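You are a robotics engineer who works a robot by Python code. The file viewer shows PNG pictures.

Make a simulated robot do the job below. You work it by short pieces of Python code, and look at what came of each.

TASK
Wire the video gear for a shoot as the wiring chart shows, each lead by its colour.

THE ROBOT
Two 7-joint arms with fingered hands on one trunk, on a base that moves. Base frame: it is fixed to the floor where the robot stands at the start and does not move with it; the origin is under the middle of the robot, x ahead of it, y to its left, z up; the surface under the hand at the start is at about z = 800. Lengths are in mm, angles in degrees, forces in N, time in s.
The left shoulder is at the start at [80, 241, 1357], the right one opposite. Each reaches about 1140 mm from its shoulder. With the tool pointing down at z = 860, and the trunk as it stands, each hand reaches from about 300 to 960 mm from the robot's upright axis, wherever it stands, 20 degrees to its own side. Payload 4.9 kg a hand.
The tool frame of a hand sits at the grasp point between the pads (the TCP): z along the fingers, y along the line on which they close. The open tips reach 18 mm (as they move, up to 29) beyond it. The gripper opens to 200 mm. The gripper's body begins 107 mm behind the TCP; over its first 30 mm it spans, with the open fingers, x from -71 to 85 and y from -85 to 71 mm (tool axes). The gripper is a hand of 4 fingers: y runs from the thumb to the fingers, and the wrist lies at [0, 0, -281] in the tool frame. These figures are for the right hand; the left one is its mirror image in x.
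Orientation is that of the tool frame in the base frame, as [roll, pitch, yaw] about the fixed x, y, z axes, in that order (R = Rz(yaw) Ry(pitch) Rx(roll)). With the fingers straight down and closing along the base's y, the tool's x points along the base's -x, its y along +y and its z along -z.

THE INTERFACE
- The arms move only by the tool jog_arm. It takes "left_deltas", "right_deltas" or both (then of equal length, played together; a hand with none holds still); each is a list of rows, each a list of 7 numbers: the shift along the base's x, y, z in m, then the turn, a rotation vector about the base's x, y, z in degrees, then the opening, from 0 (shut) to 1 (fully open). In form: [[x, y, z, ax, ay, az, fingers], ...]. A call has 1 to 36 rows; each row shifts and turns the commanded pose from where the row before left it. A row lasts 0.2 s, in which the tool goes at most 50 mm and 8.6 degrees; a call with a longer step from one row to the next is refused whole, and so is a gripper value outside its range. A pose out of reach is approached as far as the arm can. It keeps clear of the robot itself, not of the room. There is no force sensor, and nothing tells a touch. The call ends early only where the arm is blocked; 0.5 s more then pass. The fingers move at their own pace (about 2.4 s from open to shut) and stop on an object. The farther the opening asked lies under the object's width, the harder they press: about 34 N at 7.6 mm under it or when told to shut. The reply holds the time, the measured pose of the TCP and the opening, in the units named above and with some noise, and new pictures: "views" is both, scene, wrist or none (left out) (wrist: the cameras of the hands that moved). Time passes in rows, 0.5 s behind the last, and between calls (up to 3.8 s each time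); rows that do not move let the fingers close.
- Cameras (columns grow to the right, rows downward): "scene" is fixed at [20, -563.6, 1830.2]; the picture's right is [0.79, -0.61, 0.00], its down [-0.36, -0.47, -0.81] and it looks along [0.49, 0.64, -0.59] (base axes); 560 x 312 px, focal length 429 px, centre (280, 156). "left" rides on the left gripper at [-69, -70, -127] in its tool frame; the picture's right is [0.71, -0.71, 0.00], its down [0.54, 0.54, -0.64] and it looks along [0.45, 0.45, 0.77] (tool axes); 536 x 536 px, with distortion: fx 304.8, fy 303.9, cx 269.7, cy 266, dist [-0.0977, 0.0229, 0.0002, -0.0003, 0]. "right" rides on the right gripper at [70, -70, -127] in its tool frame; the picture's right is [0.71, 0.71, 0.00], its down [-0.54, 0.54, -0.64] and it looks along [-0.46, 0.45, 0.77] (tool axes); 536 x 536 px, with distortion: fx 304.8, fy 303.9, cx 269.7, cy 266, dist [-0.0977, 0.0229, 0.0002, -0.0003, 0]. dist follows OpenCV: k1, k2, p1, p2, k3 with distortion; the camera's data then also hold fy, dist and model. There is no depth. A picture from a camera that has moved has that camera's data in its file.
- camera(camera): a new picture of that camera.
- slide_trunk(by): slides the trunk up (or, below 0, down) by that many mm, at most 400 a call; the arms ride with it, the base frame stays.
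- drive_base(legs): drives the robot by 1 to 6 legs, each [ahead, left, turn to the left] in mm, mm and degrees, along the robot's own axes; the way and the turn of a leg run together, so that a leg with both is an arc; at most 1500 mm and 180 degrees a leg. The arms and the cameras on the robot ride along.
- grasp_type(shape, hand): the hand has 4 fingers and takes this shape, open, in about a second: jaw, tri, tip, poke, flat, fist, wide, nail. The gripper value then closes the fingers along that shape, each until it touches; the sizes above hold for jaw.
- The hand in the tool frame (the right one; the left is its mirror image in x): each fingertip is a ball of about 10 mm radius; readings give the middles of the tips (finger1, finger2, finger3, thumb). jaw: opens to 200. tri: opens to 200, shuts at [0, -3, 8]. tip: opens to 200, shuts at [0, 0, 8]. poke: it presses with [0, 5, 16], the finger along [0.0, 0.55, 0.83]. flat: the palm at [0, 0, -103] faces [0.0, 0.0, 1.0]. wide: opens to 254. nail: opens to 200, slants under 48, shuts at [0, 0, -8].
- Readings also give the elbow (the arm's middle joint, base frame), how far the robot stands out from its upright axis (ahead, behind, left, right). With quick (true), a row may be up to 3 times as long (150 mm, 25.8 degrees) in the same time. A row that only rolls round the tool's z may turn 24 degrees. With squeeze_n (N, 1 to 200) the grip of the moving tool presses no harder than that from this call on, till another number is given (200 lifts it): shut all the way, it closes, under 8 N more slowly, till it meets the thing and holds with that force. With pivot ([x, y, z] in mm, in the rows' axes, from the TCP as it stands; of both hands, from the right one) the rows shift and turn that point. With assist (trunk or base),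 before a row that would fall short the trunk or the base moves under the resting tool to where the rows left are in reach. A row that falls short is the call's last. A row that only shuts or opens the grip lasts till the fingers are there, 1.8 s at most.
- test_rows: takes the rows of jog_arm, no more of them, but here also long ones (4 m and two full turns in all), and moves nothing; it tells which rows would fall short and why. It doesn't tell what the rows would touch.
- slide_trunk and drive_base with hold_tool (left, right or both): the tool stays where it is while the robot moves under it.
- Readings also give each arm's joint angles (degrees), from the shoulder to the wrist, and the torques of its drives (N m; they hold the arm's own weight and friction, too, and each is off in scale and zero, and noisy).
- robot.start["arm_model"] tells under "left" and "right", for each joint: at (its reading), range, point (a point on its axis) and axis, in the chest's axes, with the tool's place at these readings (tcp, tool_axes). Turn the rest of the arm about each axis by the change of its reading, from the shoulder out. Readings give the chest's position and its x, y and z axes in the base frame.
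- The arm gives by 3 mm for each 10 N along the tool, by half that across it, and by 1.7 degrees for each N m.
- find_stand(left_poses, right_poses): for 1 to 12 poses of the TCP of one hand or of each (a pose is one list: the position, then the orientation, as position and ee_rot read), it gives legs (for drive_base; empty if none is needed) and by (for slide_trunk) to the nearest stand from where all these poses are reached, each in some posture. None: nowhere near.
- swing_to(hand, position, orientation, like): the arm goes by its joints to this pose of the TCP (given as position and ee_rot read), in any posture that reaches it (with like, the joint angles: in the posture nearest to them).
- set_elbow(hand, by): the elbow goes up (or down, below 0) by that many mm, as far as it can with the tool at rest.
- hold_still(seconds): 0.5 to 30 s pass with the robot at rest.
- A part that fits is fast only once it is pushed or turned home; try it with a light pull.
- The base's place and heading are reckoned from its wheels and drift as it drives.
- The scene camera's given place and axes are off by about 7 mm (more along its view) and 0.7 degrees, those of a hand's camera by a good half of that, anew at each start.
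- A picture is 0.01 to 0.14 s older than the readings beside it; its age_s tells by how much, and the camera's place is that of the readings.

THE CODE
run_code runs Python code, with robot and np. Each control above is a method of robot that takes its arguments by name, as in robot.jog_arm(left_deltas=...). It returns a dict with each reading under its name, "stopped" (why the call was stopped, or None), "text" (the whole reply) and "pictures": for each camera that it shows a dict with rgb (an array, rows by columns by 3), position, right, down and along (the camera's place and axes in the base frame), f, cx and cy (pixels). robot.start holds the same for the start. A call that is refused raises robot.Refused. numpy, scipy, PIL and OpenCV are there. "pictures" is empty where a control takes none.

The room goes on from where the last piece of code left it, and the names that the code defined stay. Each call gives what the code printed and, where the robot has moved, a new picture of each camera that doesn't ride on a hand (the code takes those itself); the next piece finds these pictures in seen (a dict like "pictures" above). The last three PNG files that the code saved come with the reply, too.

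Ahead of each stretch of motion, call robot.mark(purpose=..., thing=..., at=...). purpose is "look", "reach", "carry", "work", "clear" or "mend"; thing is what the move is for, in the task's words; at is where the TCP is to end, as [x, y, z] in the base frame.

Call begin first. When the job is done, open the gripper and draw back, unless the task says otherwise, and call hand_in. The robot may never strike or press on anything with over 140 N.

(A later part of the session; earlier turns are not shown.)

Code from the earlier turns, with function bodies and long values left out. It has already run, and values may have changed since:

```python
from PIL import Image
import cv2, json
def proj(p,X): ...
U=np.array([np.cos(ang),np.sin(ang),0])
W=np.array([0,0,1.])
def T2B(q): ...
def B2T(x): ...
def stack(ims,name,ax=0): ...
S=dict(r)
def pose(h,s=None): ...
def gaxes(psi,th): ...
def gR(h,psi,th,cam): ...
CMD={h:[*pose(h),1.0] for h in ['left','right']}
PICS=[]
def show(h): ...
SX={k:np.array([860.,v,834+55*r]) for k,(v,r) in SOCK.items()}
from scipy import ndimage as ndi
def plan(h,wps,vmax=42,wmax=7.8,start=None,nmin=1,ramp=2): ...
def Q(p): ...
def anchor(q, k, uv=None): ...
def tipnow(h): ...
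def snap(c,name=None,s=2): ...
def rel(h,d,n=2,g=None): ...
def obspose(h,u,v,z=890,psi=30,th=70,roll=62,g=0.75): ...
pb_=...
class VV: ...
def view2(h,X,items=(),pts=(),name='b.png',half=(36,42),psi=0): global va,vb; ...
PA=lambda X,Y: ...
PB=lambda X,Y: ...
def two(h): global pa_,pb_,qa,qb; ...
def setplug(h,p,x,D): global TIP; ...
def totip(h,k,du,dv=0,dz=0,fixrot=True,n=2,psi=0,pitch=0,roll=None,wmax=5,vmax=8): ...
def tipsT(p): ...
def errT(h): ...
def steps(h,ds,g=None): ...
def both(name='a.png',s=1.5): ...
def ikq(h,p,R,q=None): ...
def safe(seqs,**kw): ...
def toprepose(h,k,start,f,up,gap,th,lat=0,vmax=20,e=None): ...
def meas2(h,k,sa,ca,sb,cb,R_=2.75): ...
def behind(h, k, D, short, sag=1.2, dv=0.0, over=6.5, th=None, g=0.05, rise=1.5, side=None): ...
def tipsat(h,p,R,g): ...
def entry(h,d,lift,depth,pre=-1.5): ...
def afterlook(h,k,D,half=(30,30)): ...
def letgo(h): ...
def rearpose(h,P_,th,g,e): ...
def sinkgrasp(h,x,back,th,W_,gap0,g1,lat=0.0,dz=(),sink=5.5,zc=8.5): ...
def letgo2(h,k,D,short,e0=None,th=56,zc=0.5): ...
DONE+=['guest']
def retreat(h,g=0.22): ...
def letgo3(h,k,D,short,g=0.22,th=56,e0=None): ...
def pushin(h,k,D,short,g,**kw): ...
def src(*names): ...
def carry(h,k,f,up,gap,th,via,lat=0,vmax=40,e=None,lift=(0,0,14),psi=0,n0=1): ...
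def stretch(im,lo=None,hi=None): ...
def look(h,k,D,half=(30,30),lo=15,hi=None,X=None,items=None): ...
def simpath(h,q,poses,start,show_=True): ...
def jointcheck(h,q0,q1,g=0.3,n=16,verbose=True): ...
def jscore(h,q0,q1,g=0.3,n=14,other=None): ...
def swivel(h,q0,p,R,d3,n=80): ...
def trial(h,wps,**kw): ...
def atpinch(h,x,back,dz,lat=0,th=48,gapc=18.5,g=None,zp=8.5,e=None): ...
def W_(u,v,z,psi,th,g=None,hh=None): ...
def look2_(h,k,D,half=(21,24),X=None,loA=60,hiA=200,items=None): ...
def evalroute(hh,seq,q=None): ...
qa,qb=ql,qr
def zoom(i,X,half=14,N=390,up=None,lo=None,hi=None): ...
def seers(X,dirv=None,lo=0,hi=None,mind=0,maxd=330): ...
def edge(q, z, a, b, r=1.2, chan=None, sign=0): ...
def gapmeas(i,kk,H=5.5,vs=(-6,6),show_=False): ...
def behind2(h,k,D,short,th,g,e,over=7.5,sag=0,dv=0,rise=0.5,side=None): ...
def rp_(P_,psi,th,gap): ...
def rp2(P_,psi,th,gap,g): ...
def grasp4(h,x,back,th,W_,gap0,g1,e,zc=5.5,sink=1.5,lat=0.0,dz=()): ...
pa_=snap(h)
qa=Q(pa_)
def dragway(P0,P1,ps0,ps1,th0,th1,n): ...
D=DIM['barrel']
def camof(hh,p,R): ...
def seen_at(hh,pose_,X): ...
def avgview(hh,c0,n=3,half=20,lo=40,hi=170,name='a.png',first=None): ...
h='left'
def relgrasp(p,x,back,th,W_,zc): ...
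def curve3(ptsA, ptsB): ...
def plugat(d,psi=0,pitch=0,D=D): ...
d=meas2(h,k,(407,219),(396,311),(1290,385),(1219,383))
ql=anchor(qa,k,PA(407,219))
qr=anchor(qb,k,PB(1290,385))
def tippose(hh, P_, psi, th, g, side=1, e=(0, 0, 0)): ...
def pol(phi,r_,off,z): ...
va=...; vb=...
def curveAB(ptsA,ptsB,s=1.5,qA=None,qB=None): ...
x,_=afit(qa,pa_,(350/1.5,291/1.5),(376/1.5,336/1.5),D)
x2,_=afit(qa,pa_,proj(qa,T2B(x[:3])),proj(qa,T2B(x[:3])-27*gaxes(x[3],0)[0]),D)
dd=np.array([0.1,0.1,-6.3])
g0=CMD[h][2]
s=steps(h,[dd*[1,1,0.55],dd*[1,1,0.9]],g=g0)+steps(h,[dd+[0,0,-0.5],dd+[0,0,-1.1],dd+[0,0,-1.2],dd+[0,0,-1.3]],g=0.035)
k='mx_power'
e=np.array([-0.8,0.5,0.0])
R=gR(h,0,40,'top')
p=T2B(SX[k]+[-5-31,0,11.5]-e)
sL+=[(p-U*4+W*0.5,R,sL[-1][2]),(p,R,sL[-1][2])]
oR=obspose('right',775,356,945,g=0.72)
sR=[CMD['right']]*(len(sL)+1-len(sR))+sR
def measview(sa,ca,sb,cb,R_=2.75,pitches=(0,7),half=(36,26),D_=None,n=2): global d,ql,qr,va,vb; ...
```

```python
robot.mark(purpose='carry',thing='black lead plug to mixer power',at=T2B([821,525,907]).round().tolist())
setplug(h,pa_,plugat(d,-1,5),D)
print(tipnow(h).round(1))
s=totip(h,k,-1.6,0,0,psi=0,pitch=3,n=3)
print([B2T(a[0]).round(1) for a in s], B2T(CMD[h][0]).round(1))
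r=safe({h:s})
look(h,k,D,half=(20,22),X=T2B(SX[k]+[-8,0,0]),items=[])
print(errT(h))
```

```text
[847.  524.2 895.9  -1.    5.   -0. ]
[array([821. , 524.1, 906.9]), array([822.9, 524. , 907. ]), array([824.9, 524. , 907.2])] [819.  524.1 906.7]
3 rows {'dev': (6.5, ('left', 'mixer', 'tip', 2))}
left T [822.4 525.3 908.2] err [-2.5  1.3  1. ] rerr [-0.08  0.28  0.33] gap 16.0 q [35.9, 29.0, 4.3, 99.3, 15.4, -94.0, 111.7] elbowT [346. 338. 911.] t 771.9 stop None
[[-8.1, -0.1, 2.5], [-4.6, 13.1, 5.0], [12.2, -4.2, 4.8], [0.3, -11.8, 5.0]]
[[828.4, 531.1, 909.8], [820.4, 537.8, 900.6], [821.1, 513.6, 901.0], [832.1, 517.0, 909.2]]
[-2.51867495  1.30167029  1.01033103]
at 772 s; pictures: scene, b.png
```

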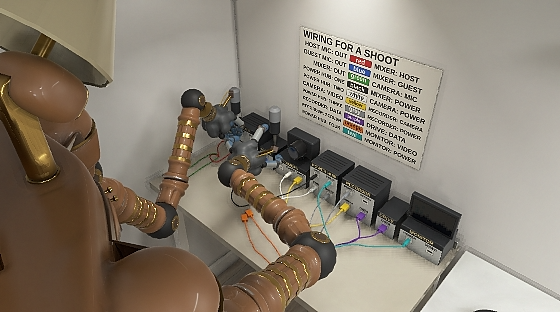

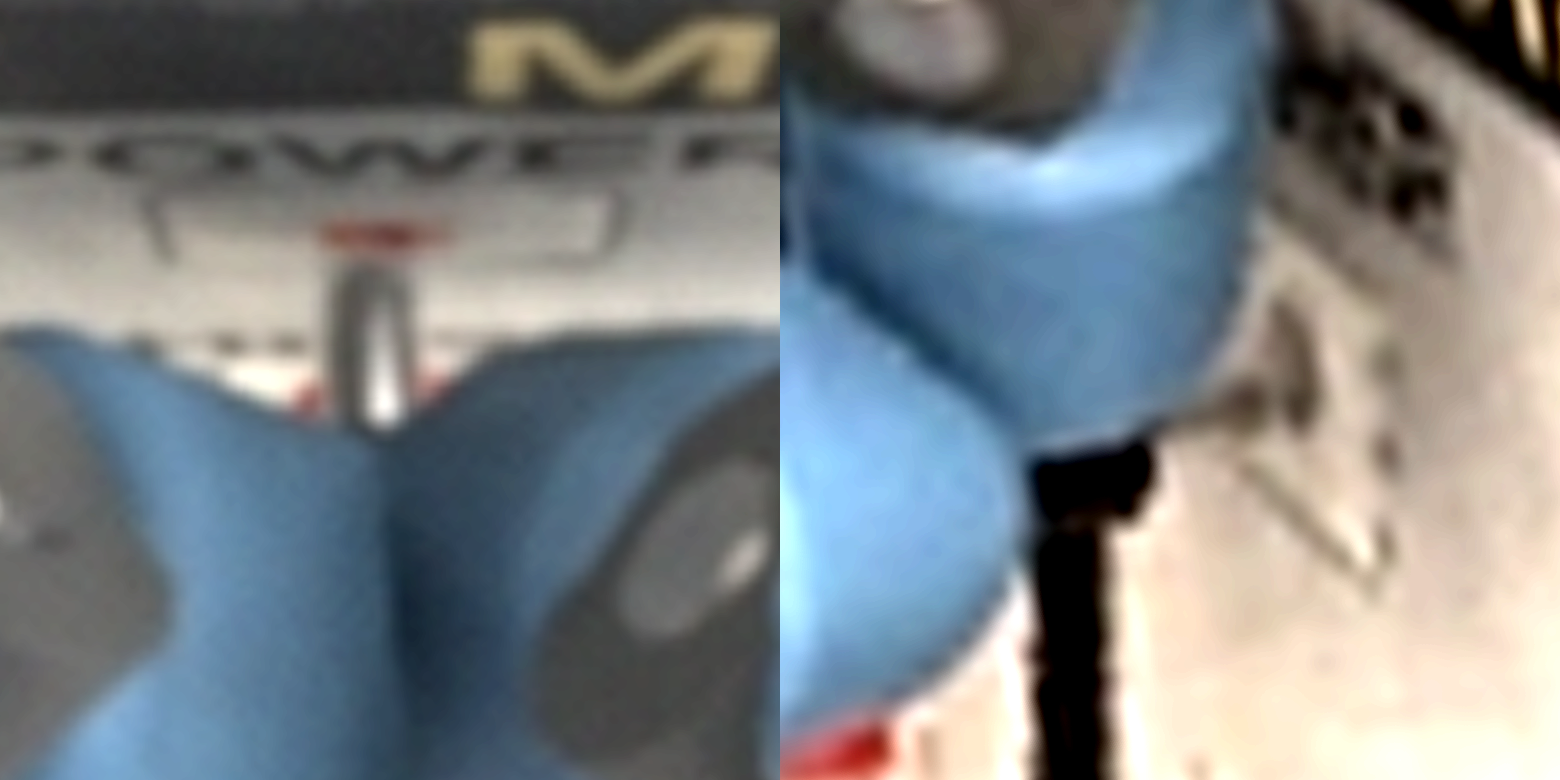

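```python
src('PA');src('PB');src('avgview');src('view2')
measview((385,237),(371,305),(1285,362),(1235,405),pitches=(0,5),half=(20,16),n=3)
```

```text
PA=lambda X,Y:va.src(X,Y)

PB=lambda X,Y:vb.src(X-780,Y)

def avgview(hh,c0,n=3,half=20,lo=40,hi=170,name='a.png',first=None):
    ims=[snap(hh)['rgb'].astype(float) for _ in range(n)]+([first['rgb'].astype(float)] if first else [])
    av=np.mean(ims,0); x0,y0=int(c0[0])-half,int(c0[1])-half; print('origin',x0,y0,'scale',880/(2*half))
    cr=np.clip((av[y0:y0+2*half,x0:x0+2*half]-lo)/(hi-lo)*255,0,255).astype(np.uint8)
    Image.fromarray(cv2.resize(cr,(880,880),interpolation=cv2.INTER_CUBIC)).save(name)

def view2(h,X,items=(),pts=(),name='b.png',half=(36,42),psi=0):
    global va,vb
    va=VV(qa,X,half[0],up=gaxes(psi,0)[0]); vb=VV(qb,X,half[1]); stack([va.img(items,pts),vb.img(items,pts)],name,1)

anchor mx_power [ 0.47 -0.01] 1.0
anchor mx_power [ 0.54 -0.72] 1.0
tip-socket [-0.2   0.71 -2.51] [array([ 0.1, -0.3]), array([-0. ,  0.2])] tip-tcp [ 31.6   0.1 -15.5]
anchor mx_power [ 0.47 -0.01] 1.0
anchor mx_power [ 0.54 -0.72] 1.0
at 774 s; pictures: a.png
```

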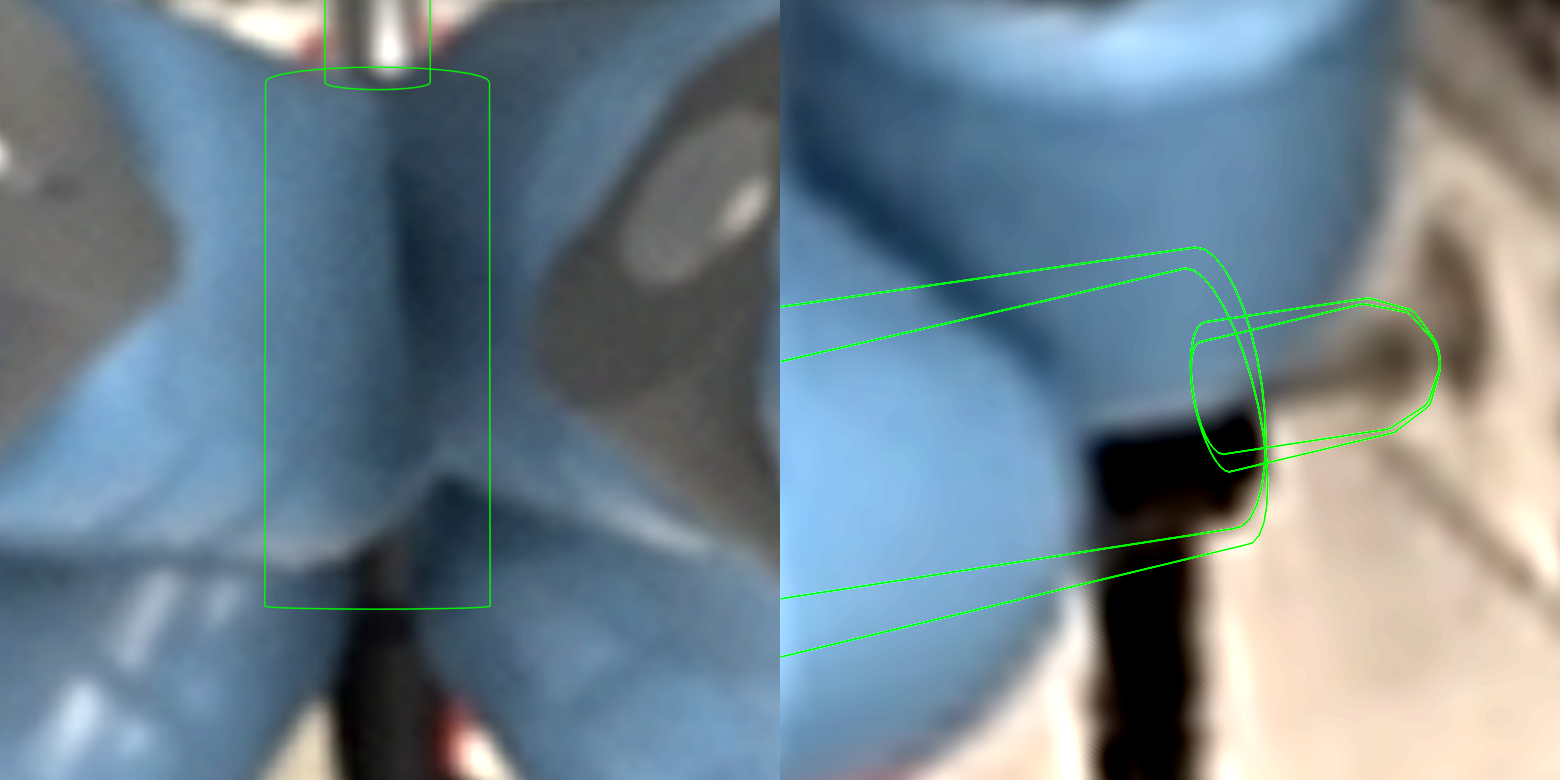

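```python
print(B2T(qr['position']).round(), B2T(ql['position']).round())
vb3=VV(qr,T2B(SX[k]+[-6,0,0]),14); va3=VV(ql,T2B(SX[k]+[-6,0,0]),14,up=gaxes(0,0)[0])
g=vb3.img(gain=False); print(np.percentile(g,[5,20,50,80,95]))
its=[(plugat(np.array([-0.5,0.3,0.]),0,3,D),D)]
stack([stretch(vb3.img(gain=False),40,np.percentile(g,95)*1.02),stretch(vb3.img(its,gain=False),40,np.percentile(g,95)*1.02)],'a.png',1)
stack([va3.img(),va3.img(its)],'b.png',1)
print(tipsT(pa_).round(1), B2T(pa_['tcp']).round(1))
```

```text
[ 729.  224. 1032.] [ 821.  523. 1063.]
[22. 45. 61. 77. 88.]
[[828.4 531.1 909.8]
 [820.4 537.8 900.6]
 [821.1 513.6 901. ]
 [832.1 517.  909.2]] [822.4 525.3 908.2]
at 774 s; pictures: a.png, b.png
```

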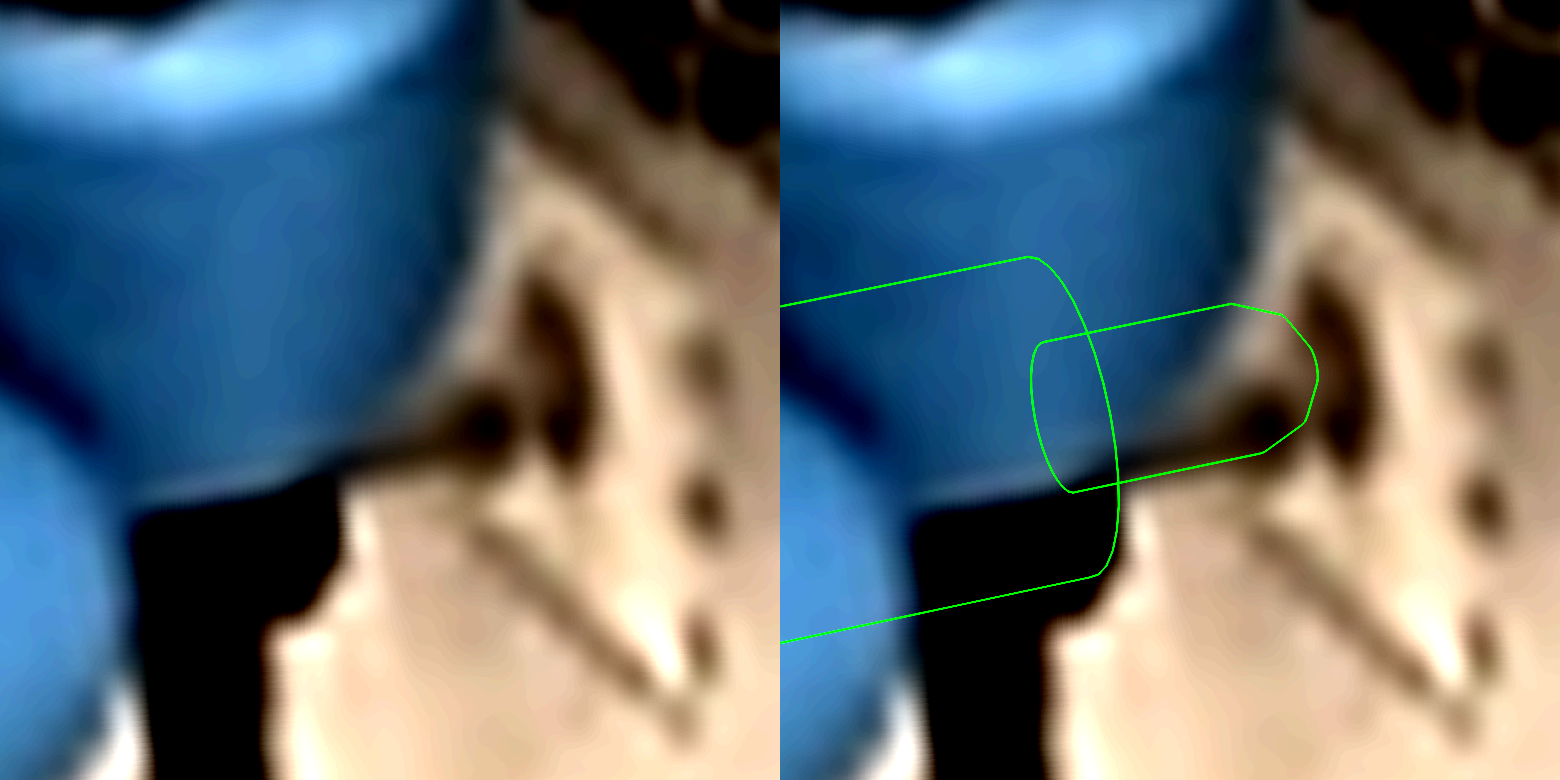

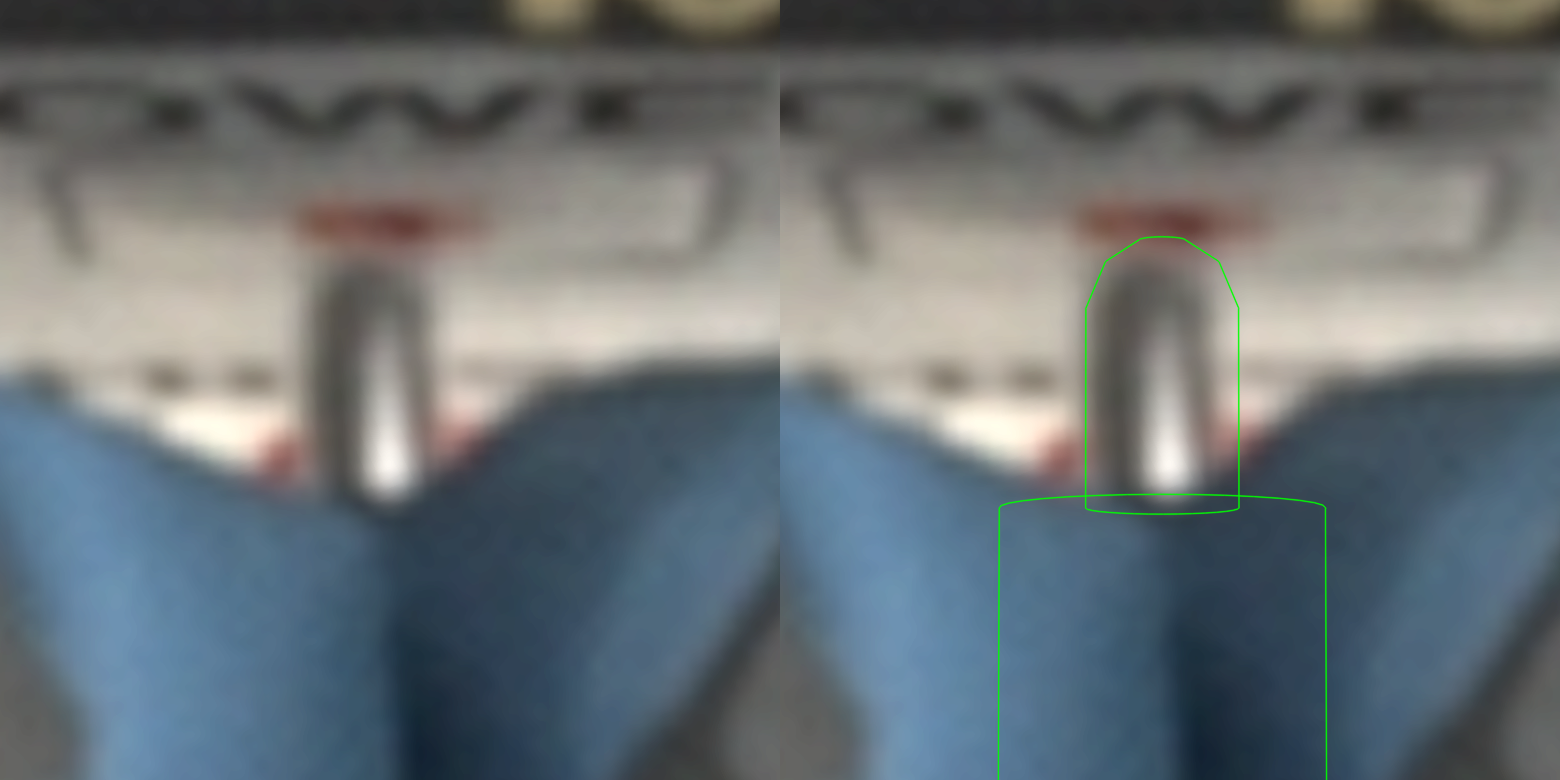

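```python
robot.mark(purpose='work',thing='black lead plug into mixer power',at=T2B([828,525,909]).round().tolist())
r=safe({h:steps(h,[(0.3,-0.6,0.5),(2,-0.6,0.5),(4,-0.6,0.5),(6,-0.6,0.6)])})
look(h,k,D,half=(20,22),X=T2B(SX[k]+[-8,0,0]),items=[])
print(errT(h))
```

```text
4 rows {'dev': (0.5, ('left', 'mixer', 'tip', 3))}
left T [825.6 524.4 909. ] err [-5.3  1.   1.2] rerr [-0.14  0.21  0.29] gap 16.0 q [35.7, 29.5, 4.2, 98.5, 15.2, -93.7, 111.8] elbowT [350. 338. 914.] t 775.6 stop None
[[-8.1, -0.1, 2.5], [-4.6, 13.1, 5.0], [11.9, -2.7, 5.2], [0.1, -10.7, 5.6]]
[[831.6, 530.2, 910.6], [823.6, 536.9, 901.3], [823.9, 514.0, 900.9], [835.1, 517.0, 909.2]]
[-5.31789174  1.04435657  1.21033103]
at 776 s; pictures: scene, b.png
```

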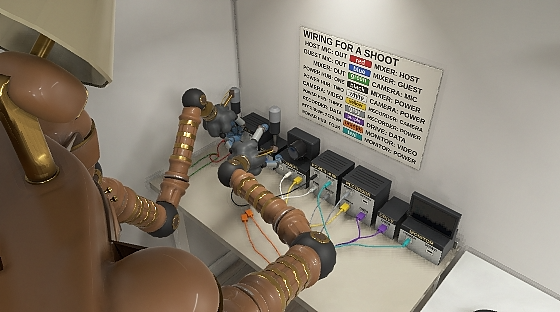

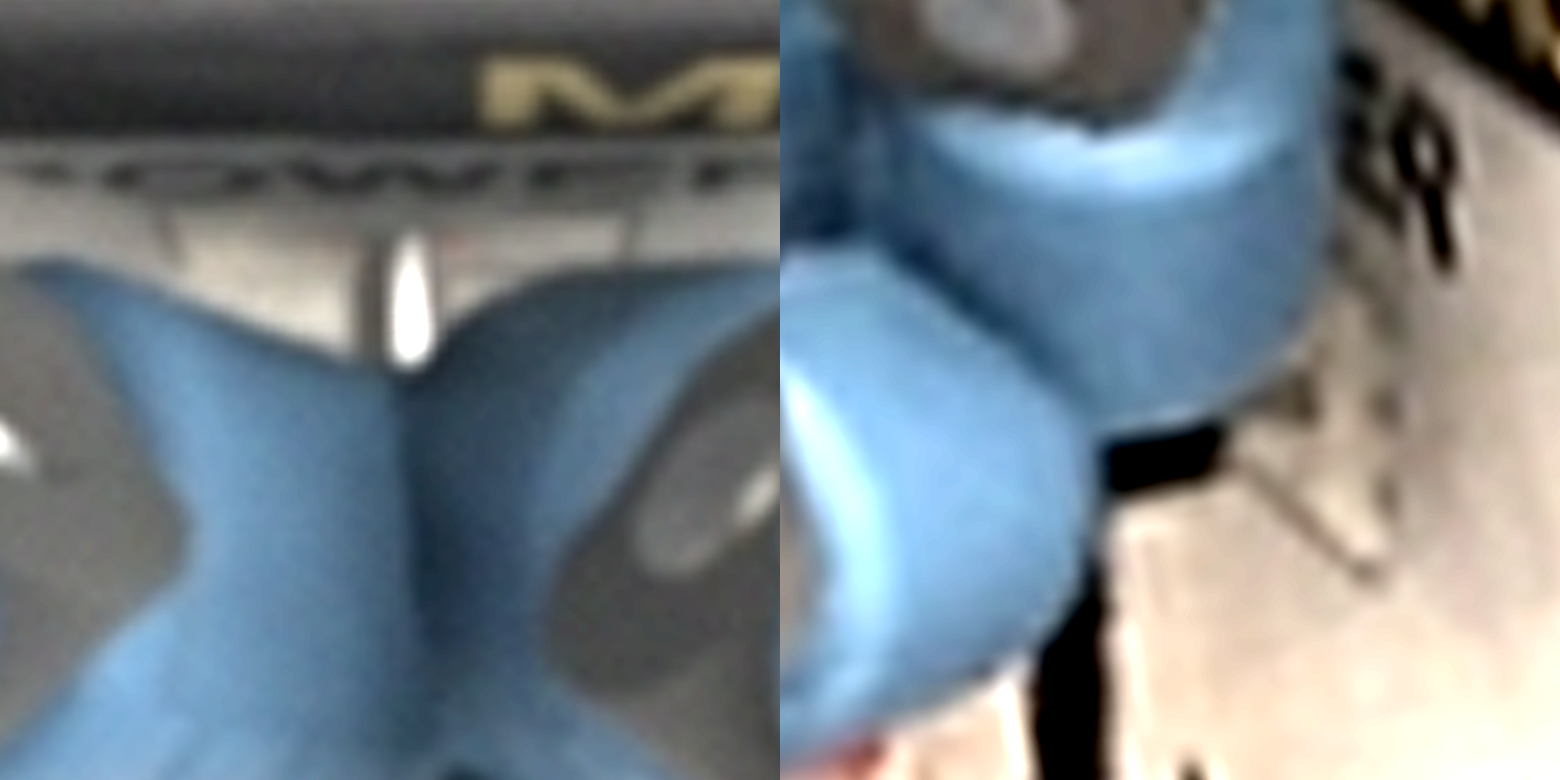

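```python
r=safe({h:steps(h,[(1.2,0.1,0.7),(2.9,0.2,1.3),(4.6,0.3,1.8)])})
look(h,k,D,half=(20,22),X=T2B(SX[k]+[-8,0,0]),items=[])
print(errT(h))
```

```text
3 rows {'dev': (-4.1, ('left', 'mixer', 'tip', 2))}
left T [830.3 524.7 909. ] err [-5.2  1.  -0.6] rerr [-0.24  0.74  0.36] gap 16.0 q [35.6, 30.2, 4.2, 97.7, 15.0, -93.8, 111.9] elbowT [355. 341. 916.] t 778.8 stop None
[[-8.1, -0.1, 2.5], [-4.6, 13.1, 5.0], [11.9, -2.7, 5.2], [0.1, -10.7, 5.6]]
[[836.3, 530.5, 910.5], [828.3, 537.2, 901.3], [828.5, 514.3, 901.0], [839.9, 517.3, 909.1]]
[-5.19778495  1.04534157 -0.58966897]
at 779 s; pictures: scene, b.png
```

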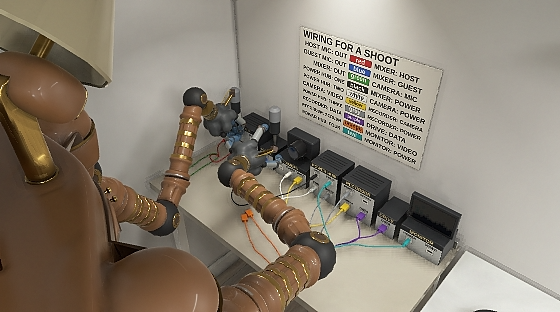

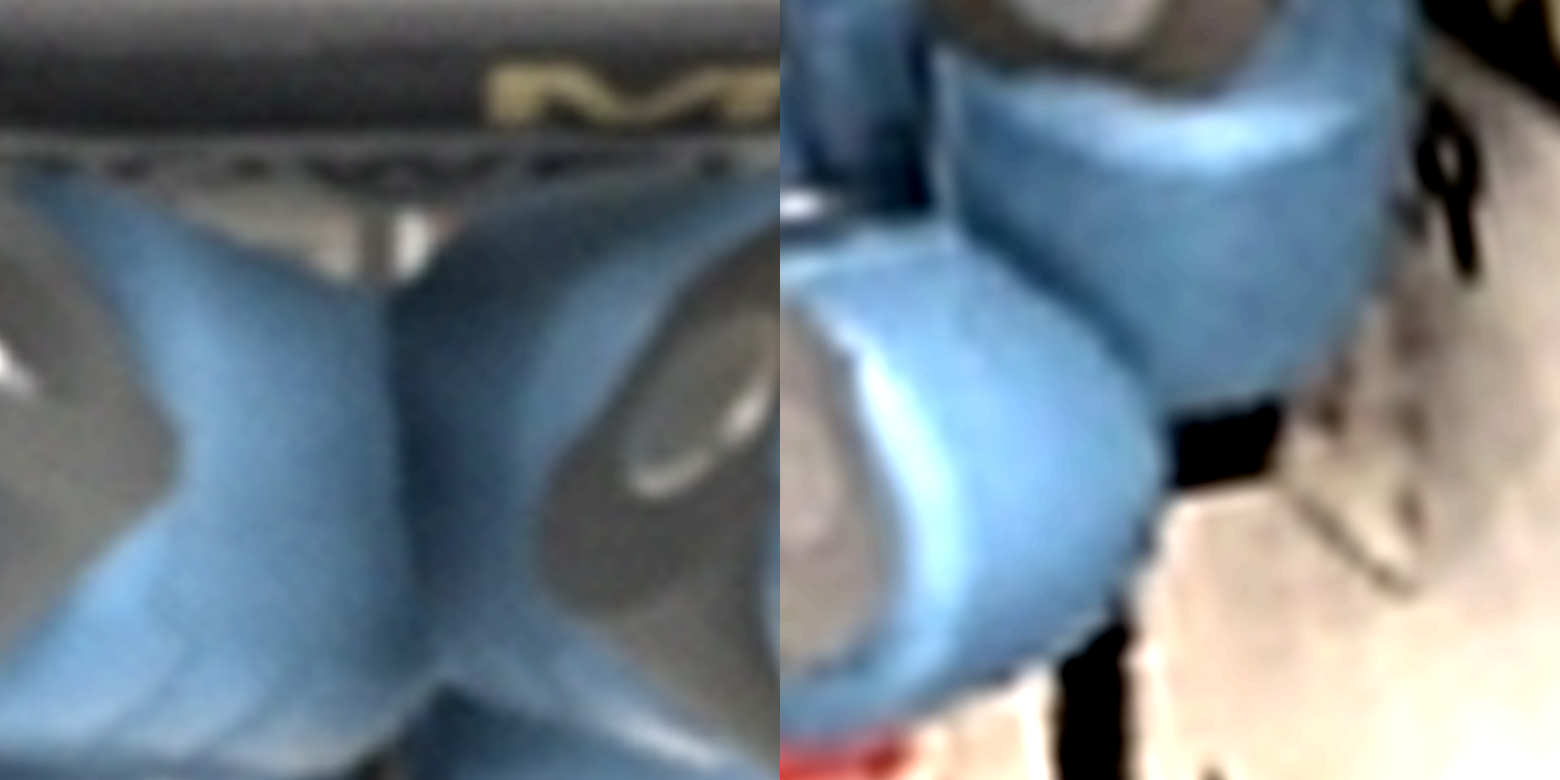

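```python
r=safe({h:steps(h,[(1.3,0.1,0.2),(2.8,0.2,0.4)])})
look(h,k,D,half=(24,30),X=T2B(SX[k]+[-12,0,0]),items=[])
print(errT(h))
```

```text
2 rows {'dev': (-6.9, ('left', 'mixer', 'tip', 1))}
left T [833.9 525.3 909.5] err [-4.4  1.4 -0.5] rerr [-0.18  0.81  0.41] gap 16.3 q [35.5, 30.6, 4.2, 97.1, 14.9, -93.6, 112.0] elbowT [356. 342. 919.] t 781.9 stop None
[[-8.1, -0.1, 2.5], [-4.6, 13.1, 5.0], [11.9, -2.7, 5.2], [0.1, -10.7, 5.6]]
[[839.9, 531.1, 911.0], [831.8, 537.8, 901.9], [832.1, 514.9, 901.4], [843.4, 517.9, 909.6]]
[-4.4431467   1.44911875 -0.48966897]
at 782 s; pictures: scene, b.png
```

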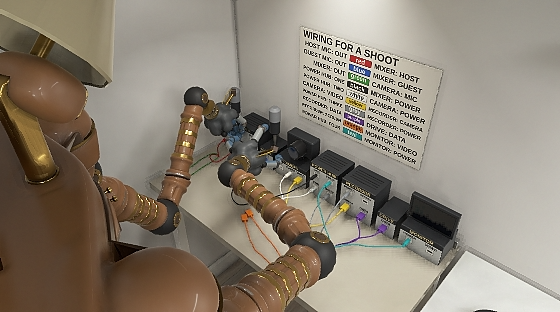

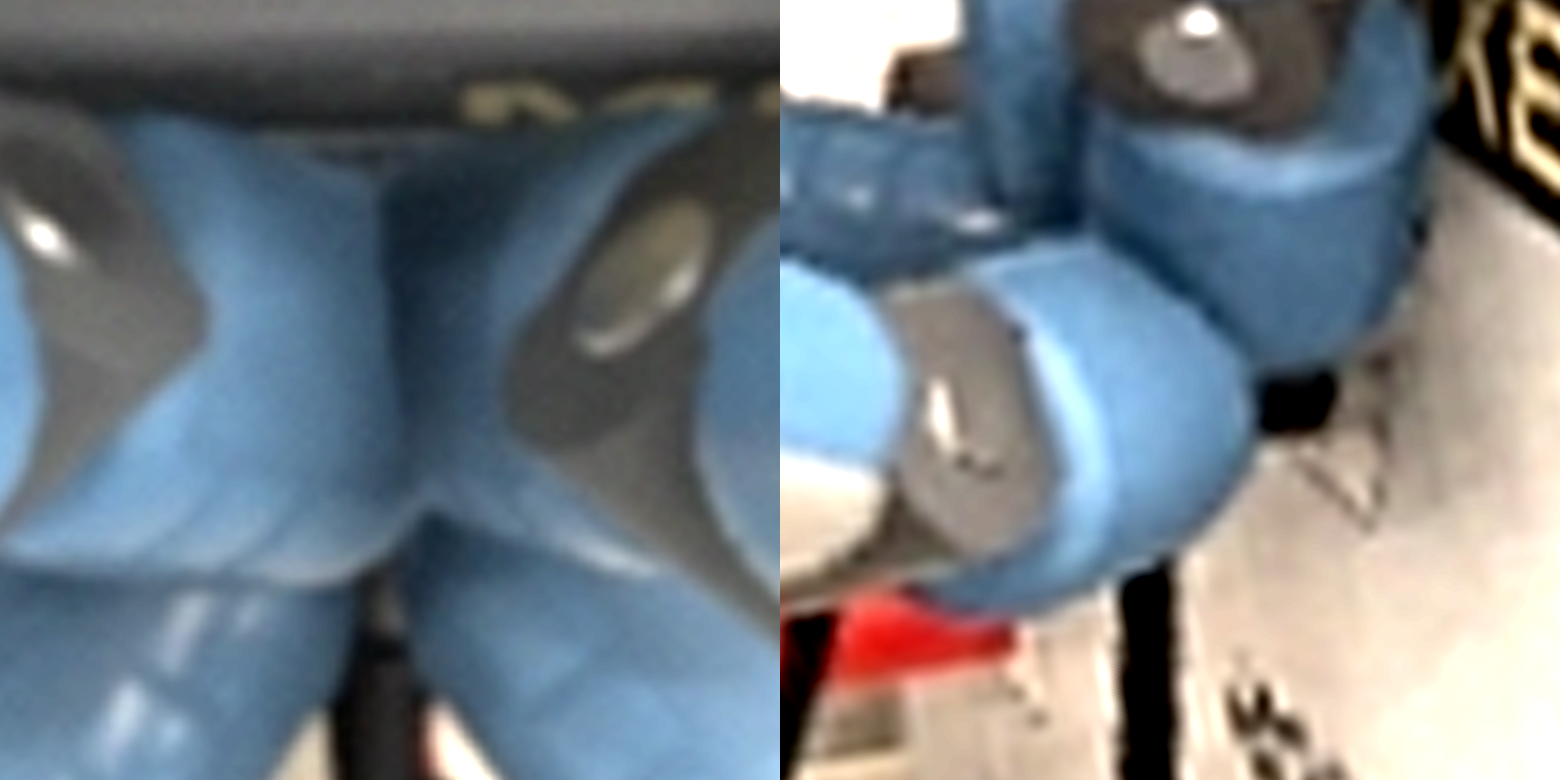

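```python
robot.mark(purpose='clear',thing='black lead plug at mixer power',at=T2B([815,525,918]).round().tolist())
s=letgo2(h,k,D,0.5,e0=np.array([-0.3,0.2,1.2]),zc=1)
print([ (B2T(a[0]).round(1).tolist(),round(a[2],3)) for a in s], B2T(CMD[h][0]).round(1))
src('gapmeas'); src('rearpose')
```

```text
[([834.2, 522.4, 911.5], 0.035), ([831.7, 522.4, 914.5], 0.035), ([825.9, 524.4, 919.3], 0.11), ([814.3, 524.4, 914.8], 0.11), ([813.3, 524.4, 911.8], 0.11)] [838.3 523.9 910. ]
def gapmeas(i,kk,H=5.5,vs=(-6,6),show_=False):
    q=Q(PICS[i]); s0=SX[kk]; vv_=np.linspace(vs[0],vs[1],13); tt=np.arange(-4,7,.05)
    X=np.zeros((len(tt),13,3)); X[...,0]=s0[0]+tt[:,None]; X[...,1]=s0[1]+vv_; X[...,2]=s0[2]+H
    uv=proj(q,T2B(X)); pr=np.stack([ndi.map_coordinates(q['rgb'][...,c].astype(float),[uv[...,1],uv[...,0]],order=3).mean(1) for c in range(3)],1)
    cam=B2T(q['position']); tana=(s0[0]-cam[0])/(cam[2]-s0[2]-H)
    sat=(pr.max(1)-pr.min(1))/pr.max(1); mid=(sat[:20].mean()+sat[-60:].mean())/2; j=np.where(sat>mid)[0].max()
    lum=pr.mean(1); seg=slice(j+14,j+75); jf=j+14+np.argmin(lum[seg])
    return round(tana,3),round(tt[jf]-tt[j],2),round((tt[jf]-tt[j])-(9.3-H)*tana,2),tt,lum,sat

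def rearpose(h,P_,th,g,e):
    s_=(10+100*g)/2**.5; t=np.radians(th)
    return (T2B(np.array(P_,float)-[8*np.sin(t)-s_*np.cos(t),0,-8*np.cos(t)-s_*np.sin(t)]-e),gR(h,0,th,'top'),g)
at 782 s; pictures: none, as the robot has not moved
```

```python
c=CMD[h]
R1=gR(h,0,46,'top')
s2=s[:2]+[(T2B([825.5,524,918.5]),c[1],0.11),(T2B([815,524,924]),c[1],0.16)]
r=safe({h:s2},squeeze_n=2)
look(h,k,D,half=(30,30),X=T2B(SX[k]+[-14,0,0]),items=[])
```

```text
4 rows {'dev': (-2.8, ('left', 'mixer', 'tip', 0))}
left T [814.2 524.5 923.2] err [-0.8  0.5 -0.8] rerr [0.08 0.16 0.43] gap 32.4 q [35.9, 29.3, 4.8, 101.5, 15.5, -96.4, 111.9] elbowT [346. 339. 913.] t 785.5 stop None
[[-24.9, -0.1, 8.2], [0.3, 24.9, 7.7], [24.9, 0.8, 7.5], [-0.3, -26.9, 8.6]]
[[832.8, 542.5, 927.6], [804.5, 541.7, 906.2], [804.9, 507.2, 906.1], [835.2, 506.2, 928.2]]
at 785 s; pictures: scene, b.png
```

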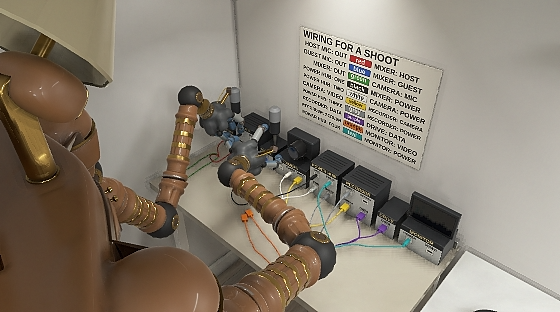

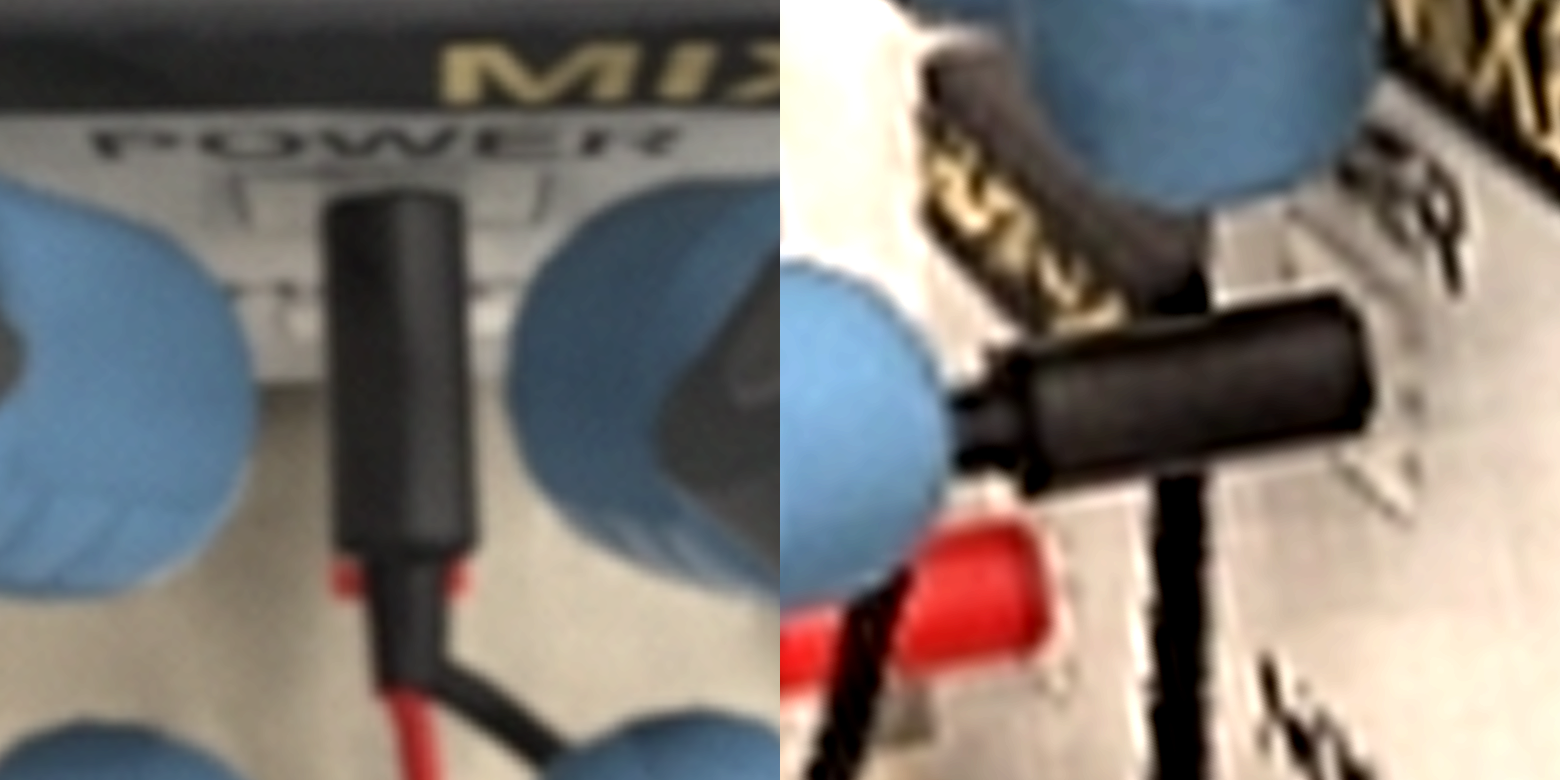

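```python
ims=[snap('left') for _ in range(3)]+[pa_]
av=np.mean([p['rgb'].astype(float) for p in ims],0); q=Q(pa_); q['rgb']=av.astype(np.uint8)
v1=VV(q,T2B(SX[k]+[-3,0,0]),16,up=gaxes(0,0)[0])
ims=[snap('right') for _ in range(2)]+[pb_]
av=np.mean([p['rgb'].astype(float) for p in ims],0); q2=Q(pb_); q2['rgb']=av.astype(np.uint8)
v2=VV(q2,T2B(SX[k]+[-8,0,-10]),40)
g=v2.img(gain=False)
stack([v1.img(),stretch(g,15,np.percentile(g,85)*1.15)],'a.png',1)
print(B2T(q['position']).round(1))
s0=SX[k]; tt=np.arange(-5,6,.25)
def prof(vs,H=5.85):
    vv_=np.linspace(*vs,9); X=np.zeros((len(tt),9,3)); X[...,0]=s0[0]+tt[:,None]; X[...,1]=s0[1]+vv_; X[...,2]=s0[2]+H
    uv=proj(q,T2B(X)); return ndi.map_coordinates(q['rgb'].astype(float).mean(2),[uv[...,1],uv[...,0]],order=3).mean(1)
for a,b,c_ in zip(tt,prof((-2,1.5)),(prof((-10.5,-8))+prof((7.5,10)))/2): print(a,round(b),round(c_),end=' | ')
```

```text
[ 812.8  521.7 1078. ]
-5.0 27 96 | -4.75 27 95 | -4.5 27 94 | -4.25 27 93 | -4.0 28 91 | -3.75 28 90 | -3.5 28 88 | -3.25 29 86 | -3.0 29 84 | -2.75 29 82 | -2.5 29 81 | -2.25 29 81 | -2.0 29 81 | -1.75 29 82 | -1.5 29 83 | -1.25 29 84 | -1.0 28 84 | -0.75 27 83 | -0.5 26 82 | -0.25 26 81 | 0.0 29 80 | 0.25 35 79 | 0.5 42 79 | 0.75 49 77 | 1.0 54 75 | 1.25 55 73 | 1.5 55 71 | 1.75 55 69 | 2.0 55 68 | 2.25 57 66 | 2.5 58 63 | 2.75 58 57 | 3.0 56 53 | 3.25 52 51 | 3.5 47 52 | 3.75 44 52 | 4.0 42 50 | 4.25 41 49 | 4.5 44 50 | 4.75 49 52 | 5.0 55 55 | 5.25 60 59 | 5.5 63 63 | 5.75 63 65 |
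at 785 s; pictures: a.png
```

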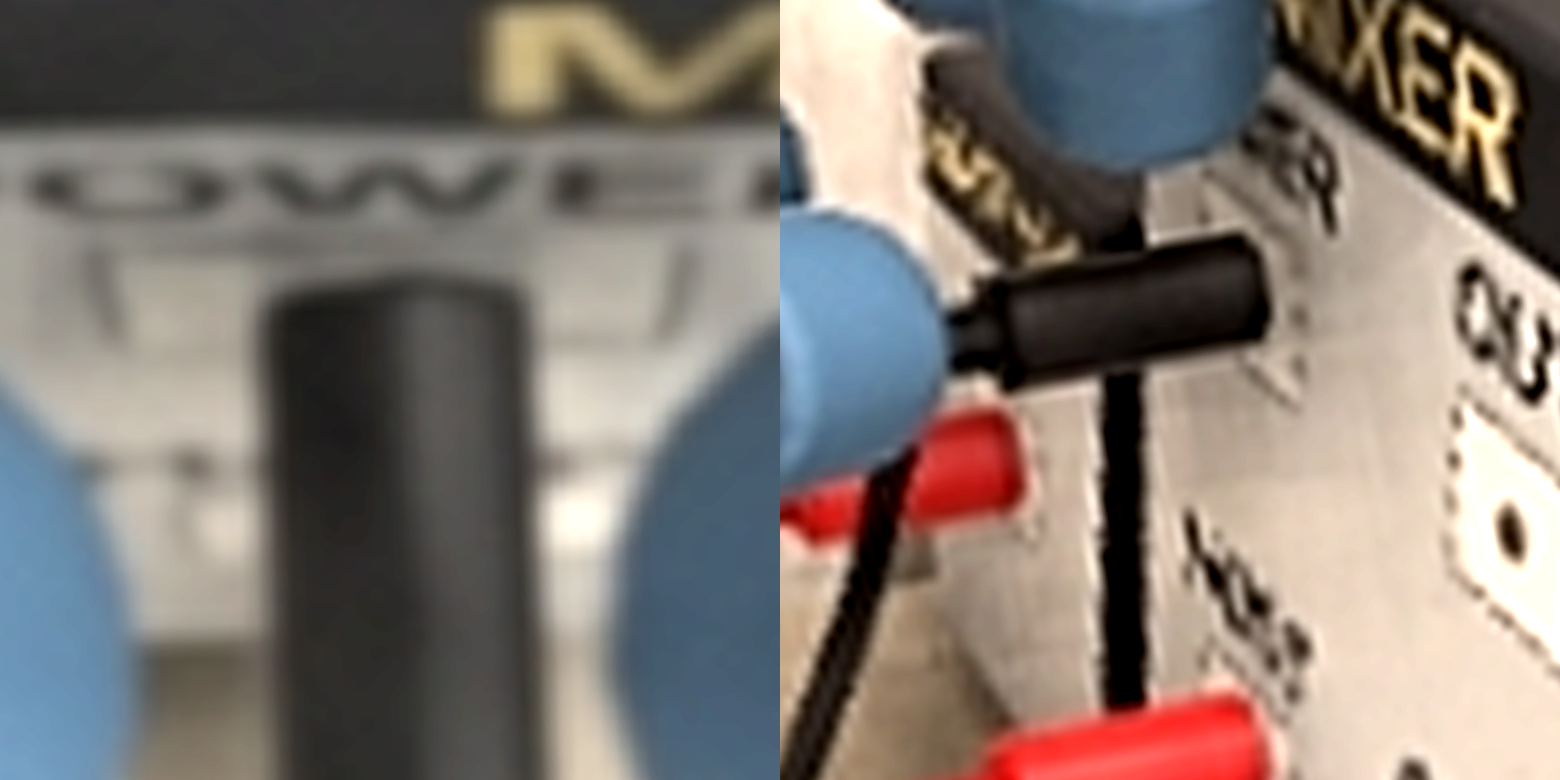

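```python
print(DONE, len(PICS))
# list pictures taken from above near barrel sockets with open fingers
keys=['one','two','three','four','c_power','r_power','m_power','mx_power']
for kk in keys:
    c_=[]
    for i,p in enumerate(PICS):
        if 'tcp' not in p: continue
        cam=B2T(p['position']); dd=cam-SX[kk]
        if abs(dd[1])<25 and -90<dd[0]<-10 and dd[2]<260: c_.append((i,round(p.get('t',0)),dd.round().astype(int).tolist()))
    print(kk,c_[-5:])
print(PICS[-1].keys())
```

```text
['host', 'mx_host', 'r_camera', 'c_video', 'c_power', 'two', 'guest', 'mx_guest', 'three', 'r_power', 'drive', 'r_data', 'four', 'teal', 'one'] 614
one [(504, 0, [-25, -1, 173]), (509, 0, [-20, -1, 172]), (511, 0, [-17, -1, 176]), (513, 0, [-16, -1, 174]), (517, 0, [-84, -1, 166])]
two [(504, 0, [-25, -1, 228]), (509, 0, [-20, -1, 227]), (511, 0, [-17, -1, 231]), (513, 0, [-16, -1, 229]), (517, 0, [-84, -1, 221])]
three [(296, 0, [-32, -1, 173]), (300, 0, [-85, -1, 162]), (389, 0, [-47, 0, 225]), (391, 0, [-32, 0, 230]), (395, 0, [-82, 1, 221])]
four [(296, 0, [-32, -1, 118]), (300, 0, [-85, -1, 107]), (389, 0, [-47, 0, 170]), (391, 0, [-32, 0, 175]), (395, 0, [-82, 1, 166])]
c_power [(200, 0, [-48, 1, 174]), (202, 0, [-44, -1, 173]), (204, 0, [-65, 1, 176]), (206, 0, [-56, 0, 172]), (208, 0, [-54, -2, 174])]
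r_power [(154, 0, [-74, -2, 112]), (156, 0, [-74, -2, 116]), (306, 0, [-48, -1, 170]), (308, 0, [-33, -1, 172]), (312, 0, [-83, -2, 165])]
m_power [(430, 0, [-47, 0, 173]), (435, 0, [-34, -1, 178]), (437, 0, [-33, 0, 178]), (441, 0, [-86, 0, 164]), (443, 0, [-85, 0, 168])]
mx_power [(605, 0, [-19, -1, 174]), (607, 0, [-42, 1, 190]), (609, 0, [-42, 1, 190]), (610, 0, [-42, 1, 190]), (611, 0, [-42, 1, 190])]
dict_keys(['position', 'right', 'down', 'along', 'f', 'cx', 'cy', 'fy', 'dist', 'model', 'age_s', 'rgb', 'cam', 'id', 'tcp', 'R', 'tips', 'cmd'])
at 785 s; pictures: none, as the robot has not moved
```

```python
def gapprof(q,kk,H=5.85,half=13):
    s0=SX[kk]; cam=B2T(q['position']); tana=(s0[0]-cam[0])/(cam[2]-s0[2]-H)
    uu=np.linspace(8,-12,400); vv_=np.linspace(15,-15,600)
    X=np.zeros((400,600,3)); X[...,0]=s0[0]+uu[:,None]; X[...,1]=s0[1]+vv_; X[...,2]=s0[2]+H
    uv=proj(q,T2B(X)); im=np.stack([ndi.map_coordinates(q['rgb'][...,c].astype(float),[uv[...,1],uv[...,0]],order=3) for c in range(3)],-1)
    im=np.clip(im/np.percentile(im,97)*240,0,255).astype(np.uint8).copy()
    cv2.putText(im,f'{kk} tan {tana:.2f}',(5,390),0,0.8,(0,255,0),2)
    for t_ in range(-10,8,2): cv2.line(im,(0,int((8-t_)*20)),(20,int((8-t_)*20)),(0,255,0),1)
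    return im
L_=[gapprof(q,'mx_power')]+[gapprof(Q(PICS[i]),kk) for i,kk in [(517,'one'),(312,'r_power'),(443,'m_power'),(395,'four'),(208,'c_power')]]
Image.fromarray(np.vstack([np.hstack(L_[:3]),np.hstack(L_[3:])])).save('a.png')
```

```text
at 785 s; pictures: a.png
```

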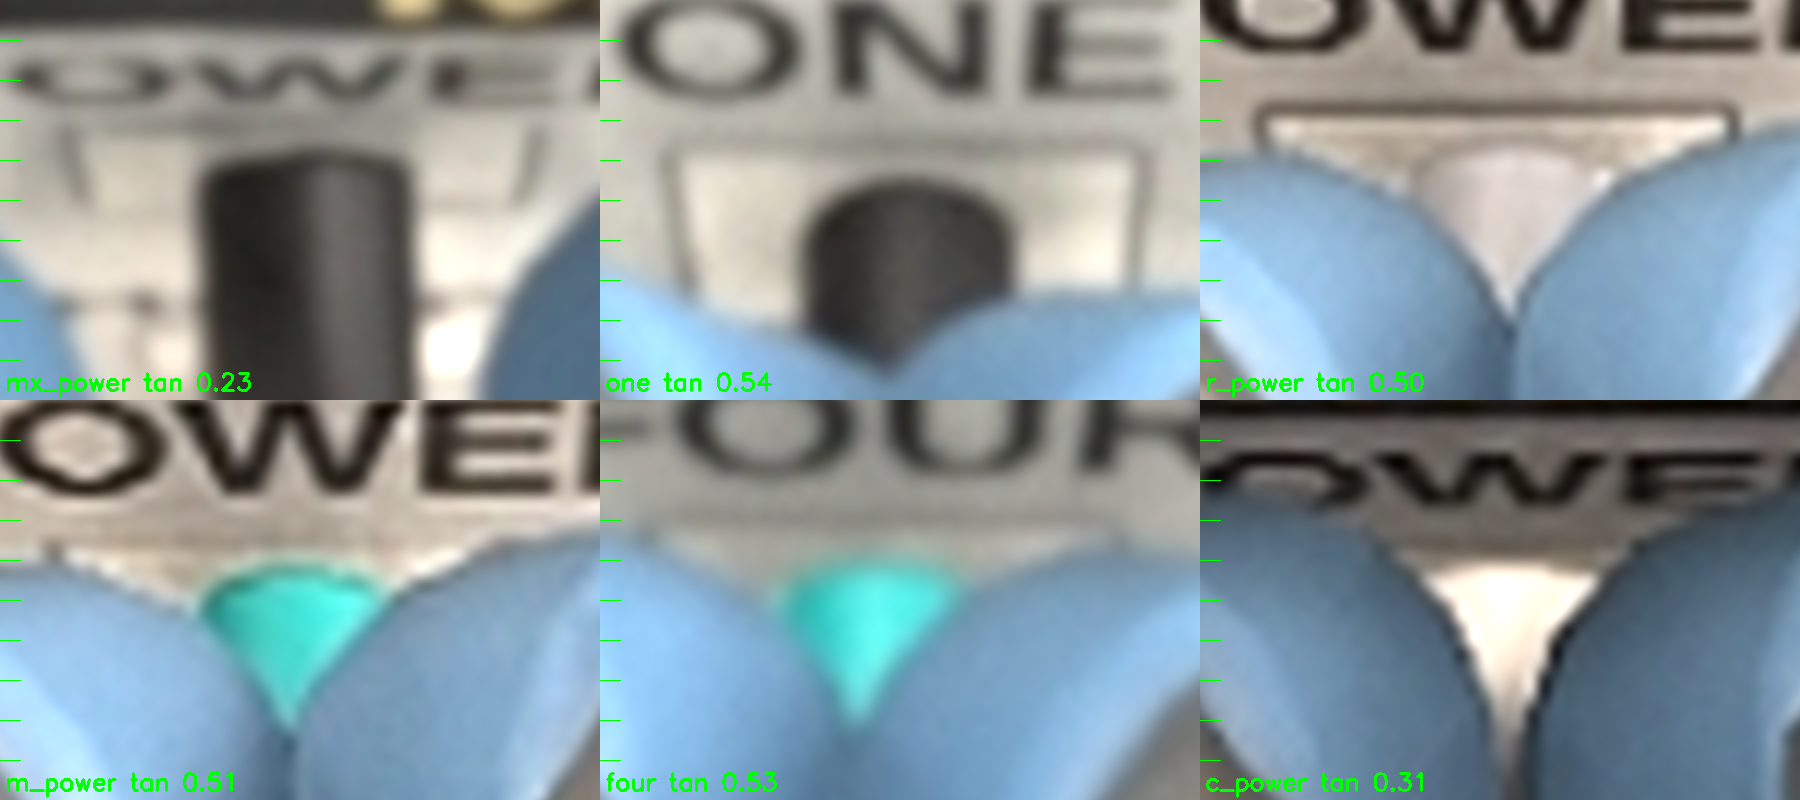

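```python
robot.mark(purpose='work',thing='press black lead plug home in mixer power',at=T2B([822,525,909]).round().tolist())
e0=np.array([-0.6,0.4,0.3]); ut=SX[k][0]-0.7-D['L']
print(pose(h)[0], ut)
s=[rearpose(h,[ut-17,SX[k][1],SX[k][2]+9],45.5,0.14,e0),rearpose(h,[ut-13,SX[k][1],SX[k][2]+5.5],51,0.12,e0),rearpose(h,[ut-11,SX[k][1],SX[k][2]+2],56,0.11,e0),rearpose(h,[ut-11,SX[k][1],SX[k][2]+1],56,0.11,e0)]
print([ (B2T(a[0]).round(1).tolist(),round(a[2],3)) for a in s])
r=safe({h:s},squeeze_n=2)
look(h,k,D,half=(34,36),X=T2B(SX[k]+[-24,0,0]),items=[]); print(errT(h))
s=behind(h,k,D,0.7,sag=0,over=7,rise=1.6,g=0.025)
print([ (B2T(a[0]).round(1).tolist(),round(a[2],3)) for a in s])
```

```text
[713.1 655.4 923.2] 826.1717142025606
[([816.0, 524.2, 921.6], 0.14), ([817.3, 524.2, 917.5], 0.12), ([817.4, 524.2, 913.7], 0.11), ([817.4, 524.2, 912.7], 0.11)]
4 rows {}
left T [815.8 525.9 913. ] err [-1.6  1.7  0.3] rerr [-0.27  0.11 -0.01] gap 22.2 q [35.8, 19.4, 8.8, 105.6, 26.9, -76.5, 105.0] elbowT [286. 312. 872.] t 786.8 stop None
[[-22.1, -0.1, 8.5], [0.2, 21.0, 7.7], [20.7, -0.4, 8.0], [0.7, -20.7, 8.3]]
[[831.7, 541.5, 921.2], [813.8, 540.5, 896.2], [814.4, 510.9, 896.7], [830.6, 510.8, 920.1]]
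[-1.62294002  1.67103834  0.29182095]
[([814.1, 523.0, 906.7], 0.025), ([815.1, 523.0, 906.7], 0.025), ([819.0, 523.4, 907.1], 0.025), ([821.4, 523.9, 907.5], 0.025), ([823.8, 524.3, 907.9], 0.025), ([826.3, 524.8, 908.3], 0.025)]
at 787 s; pictures: scene, b.png
```

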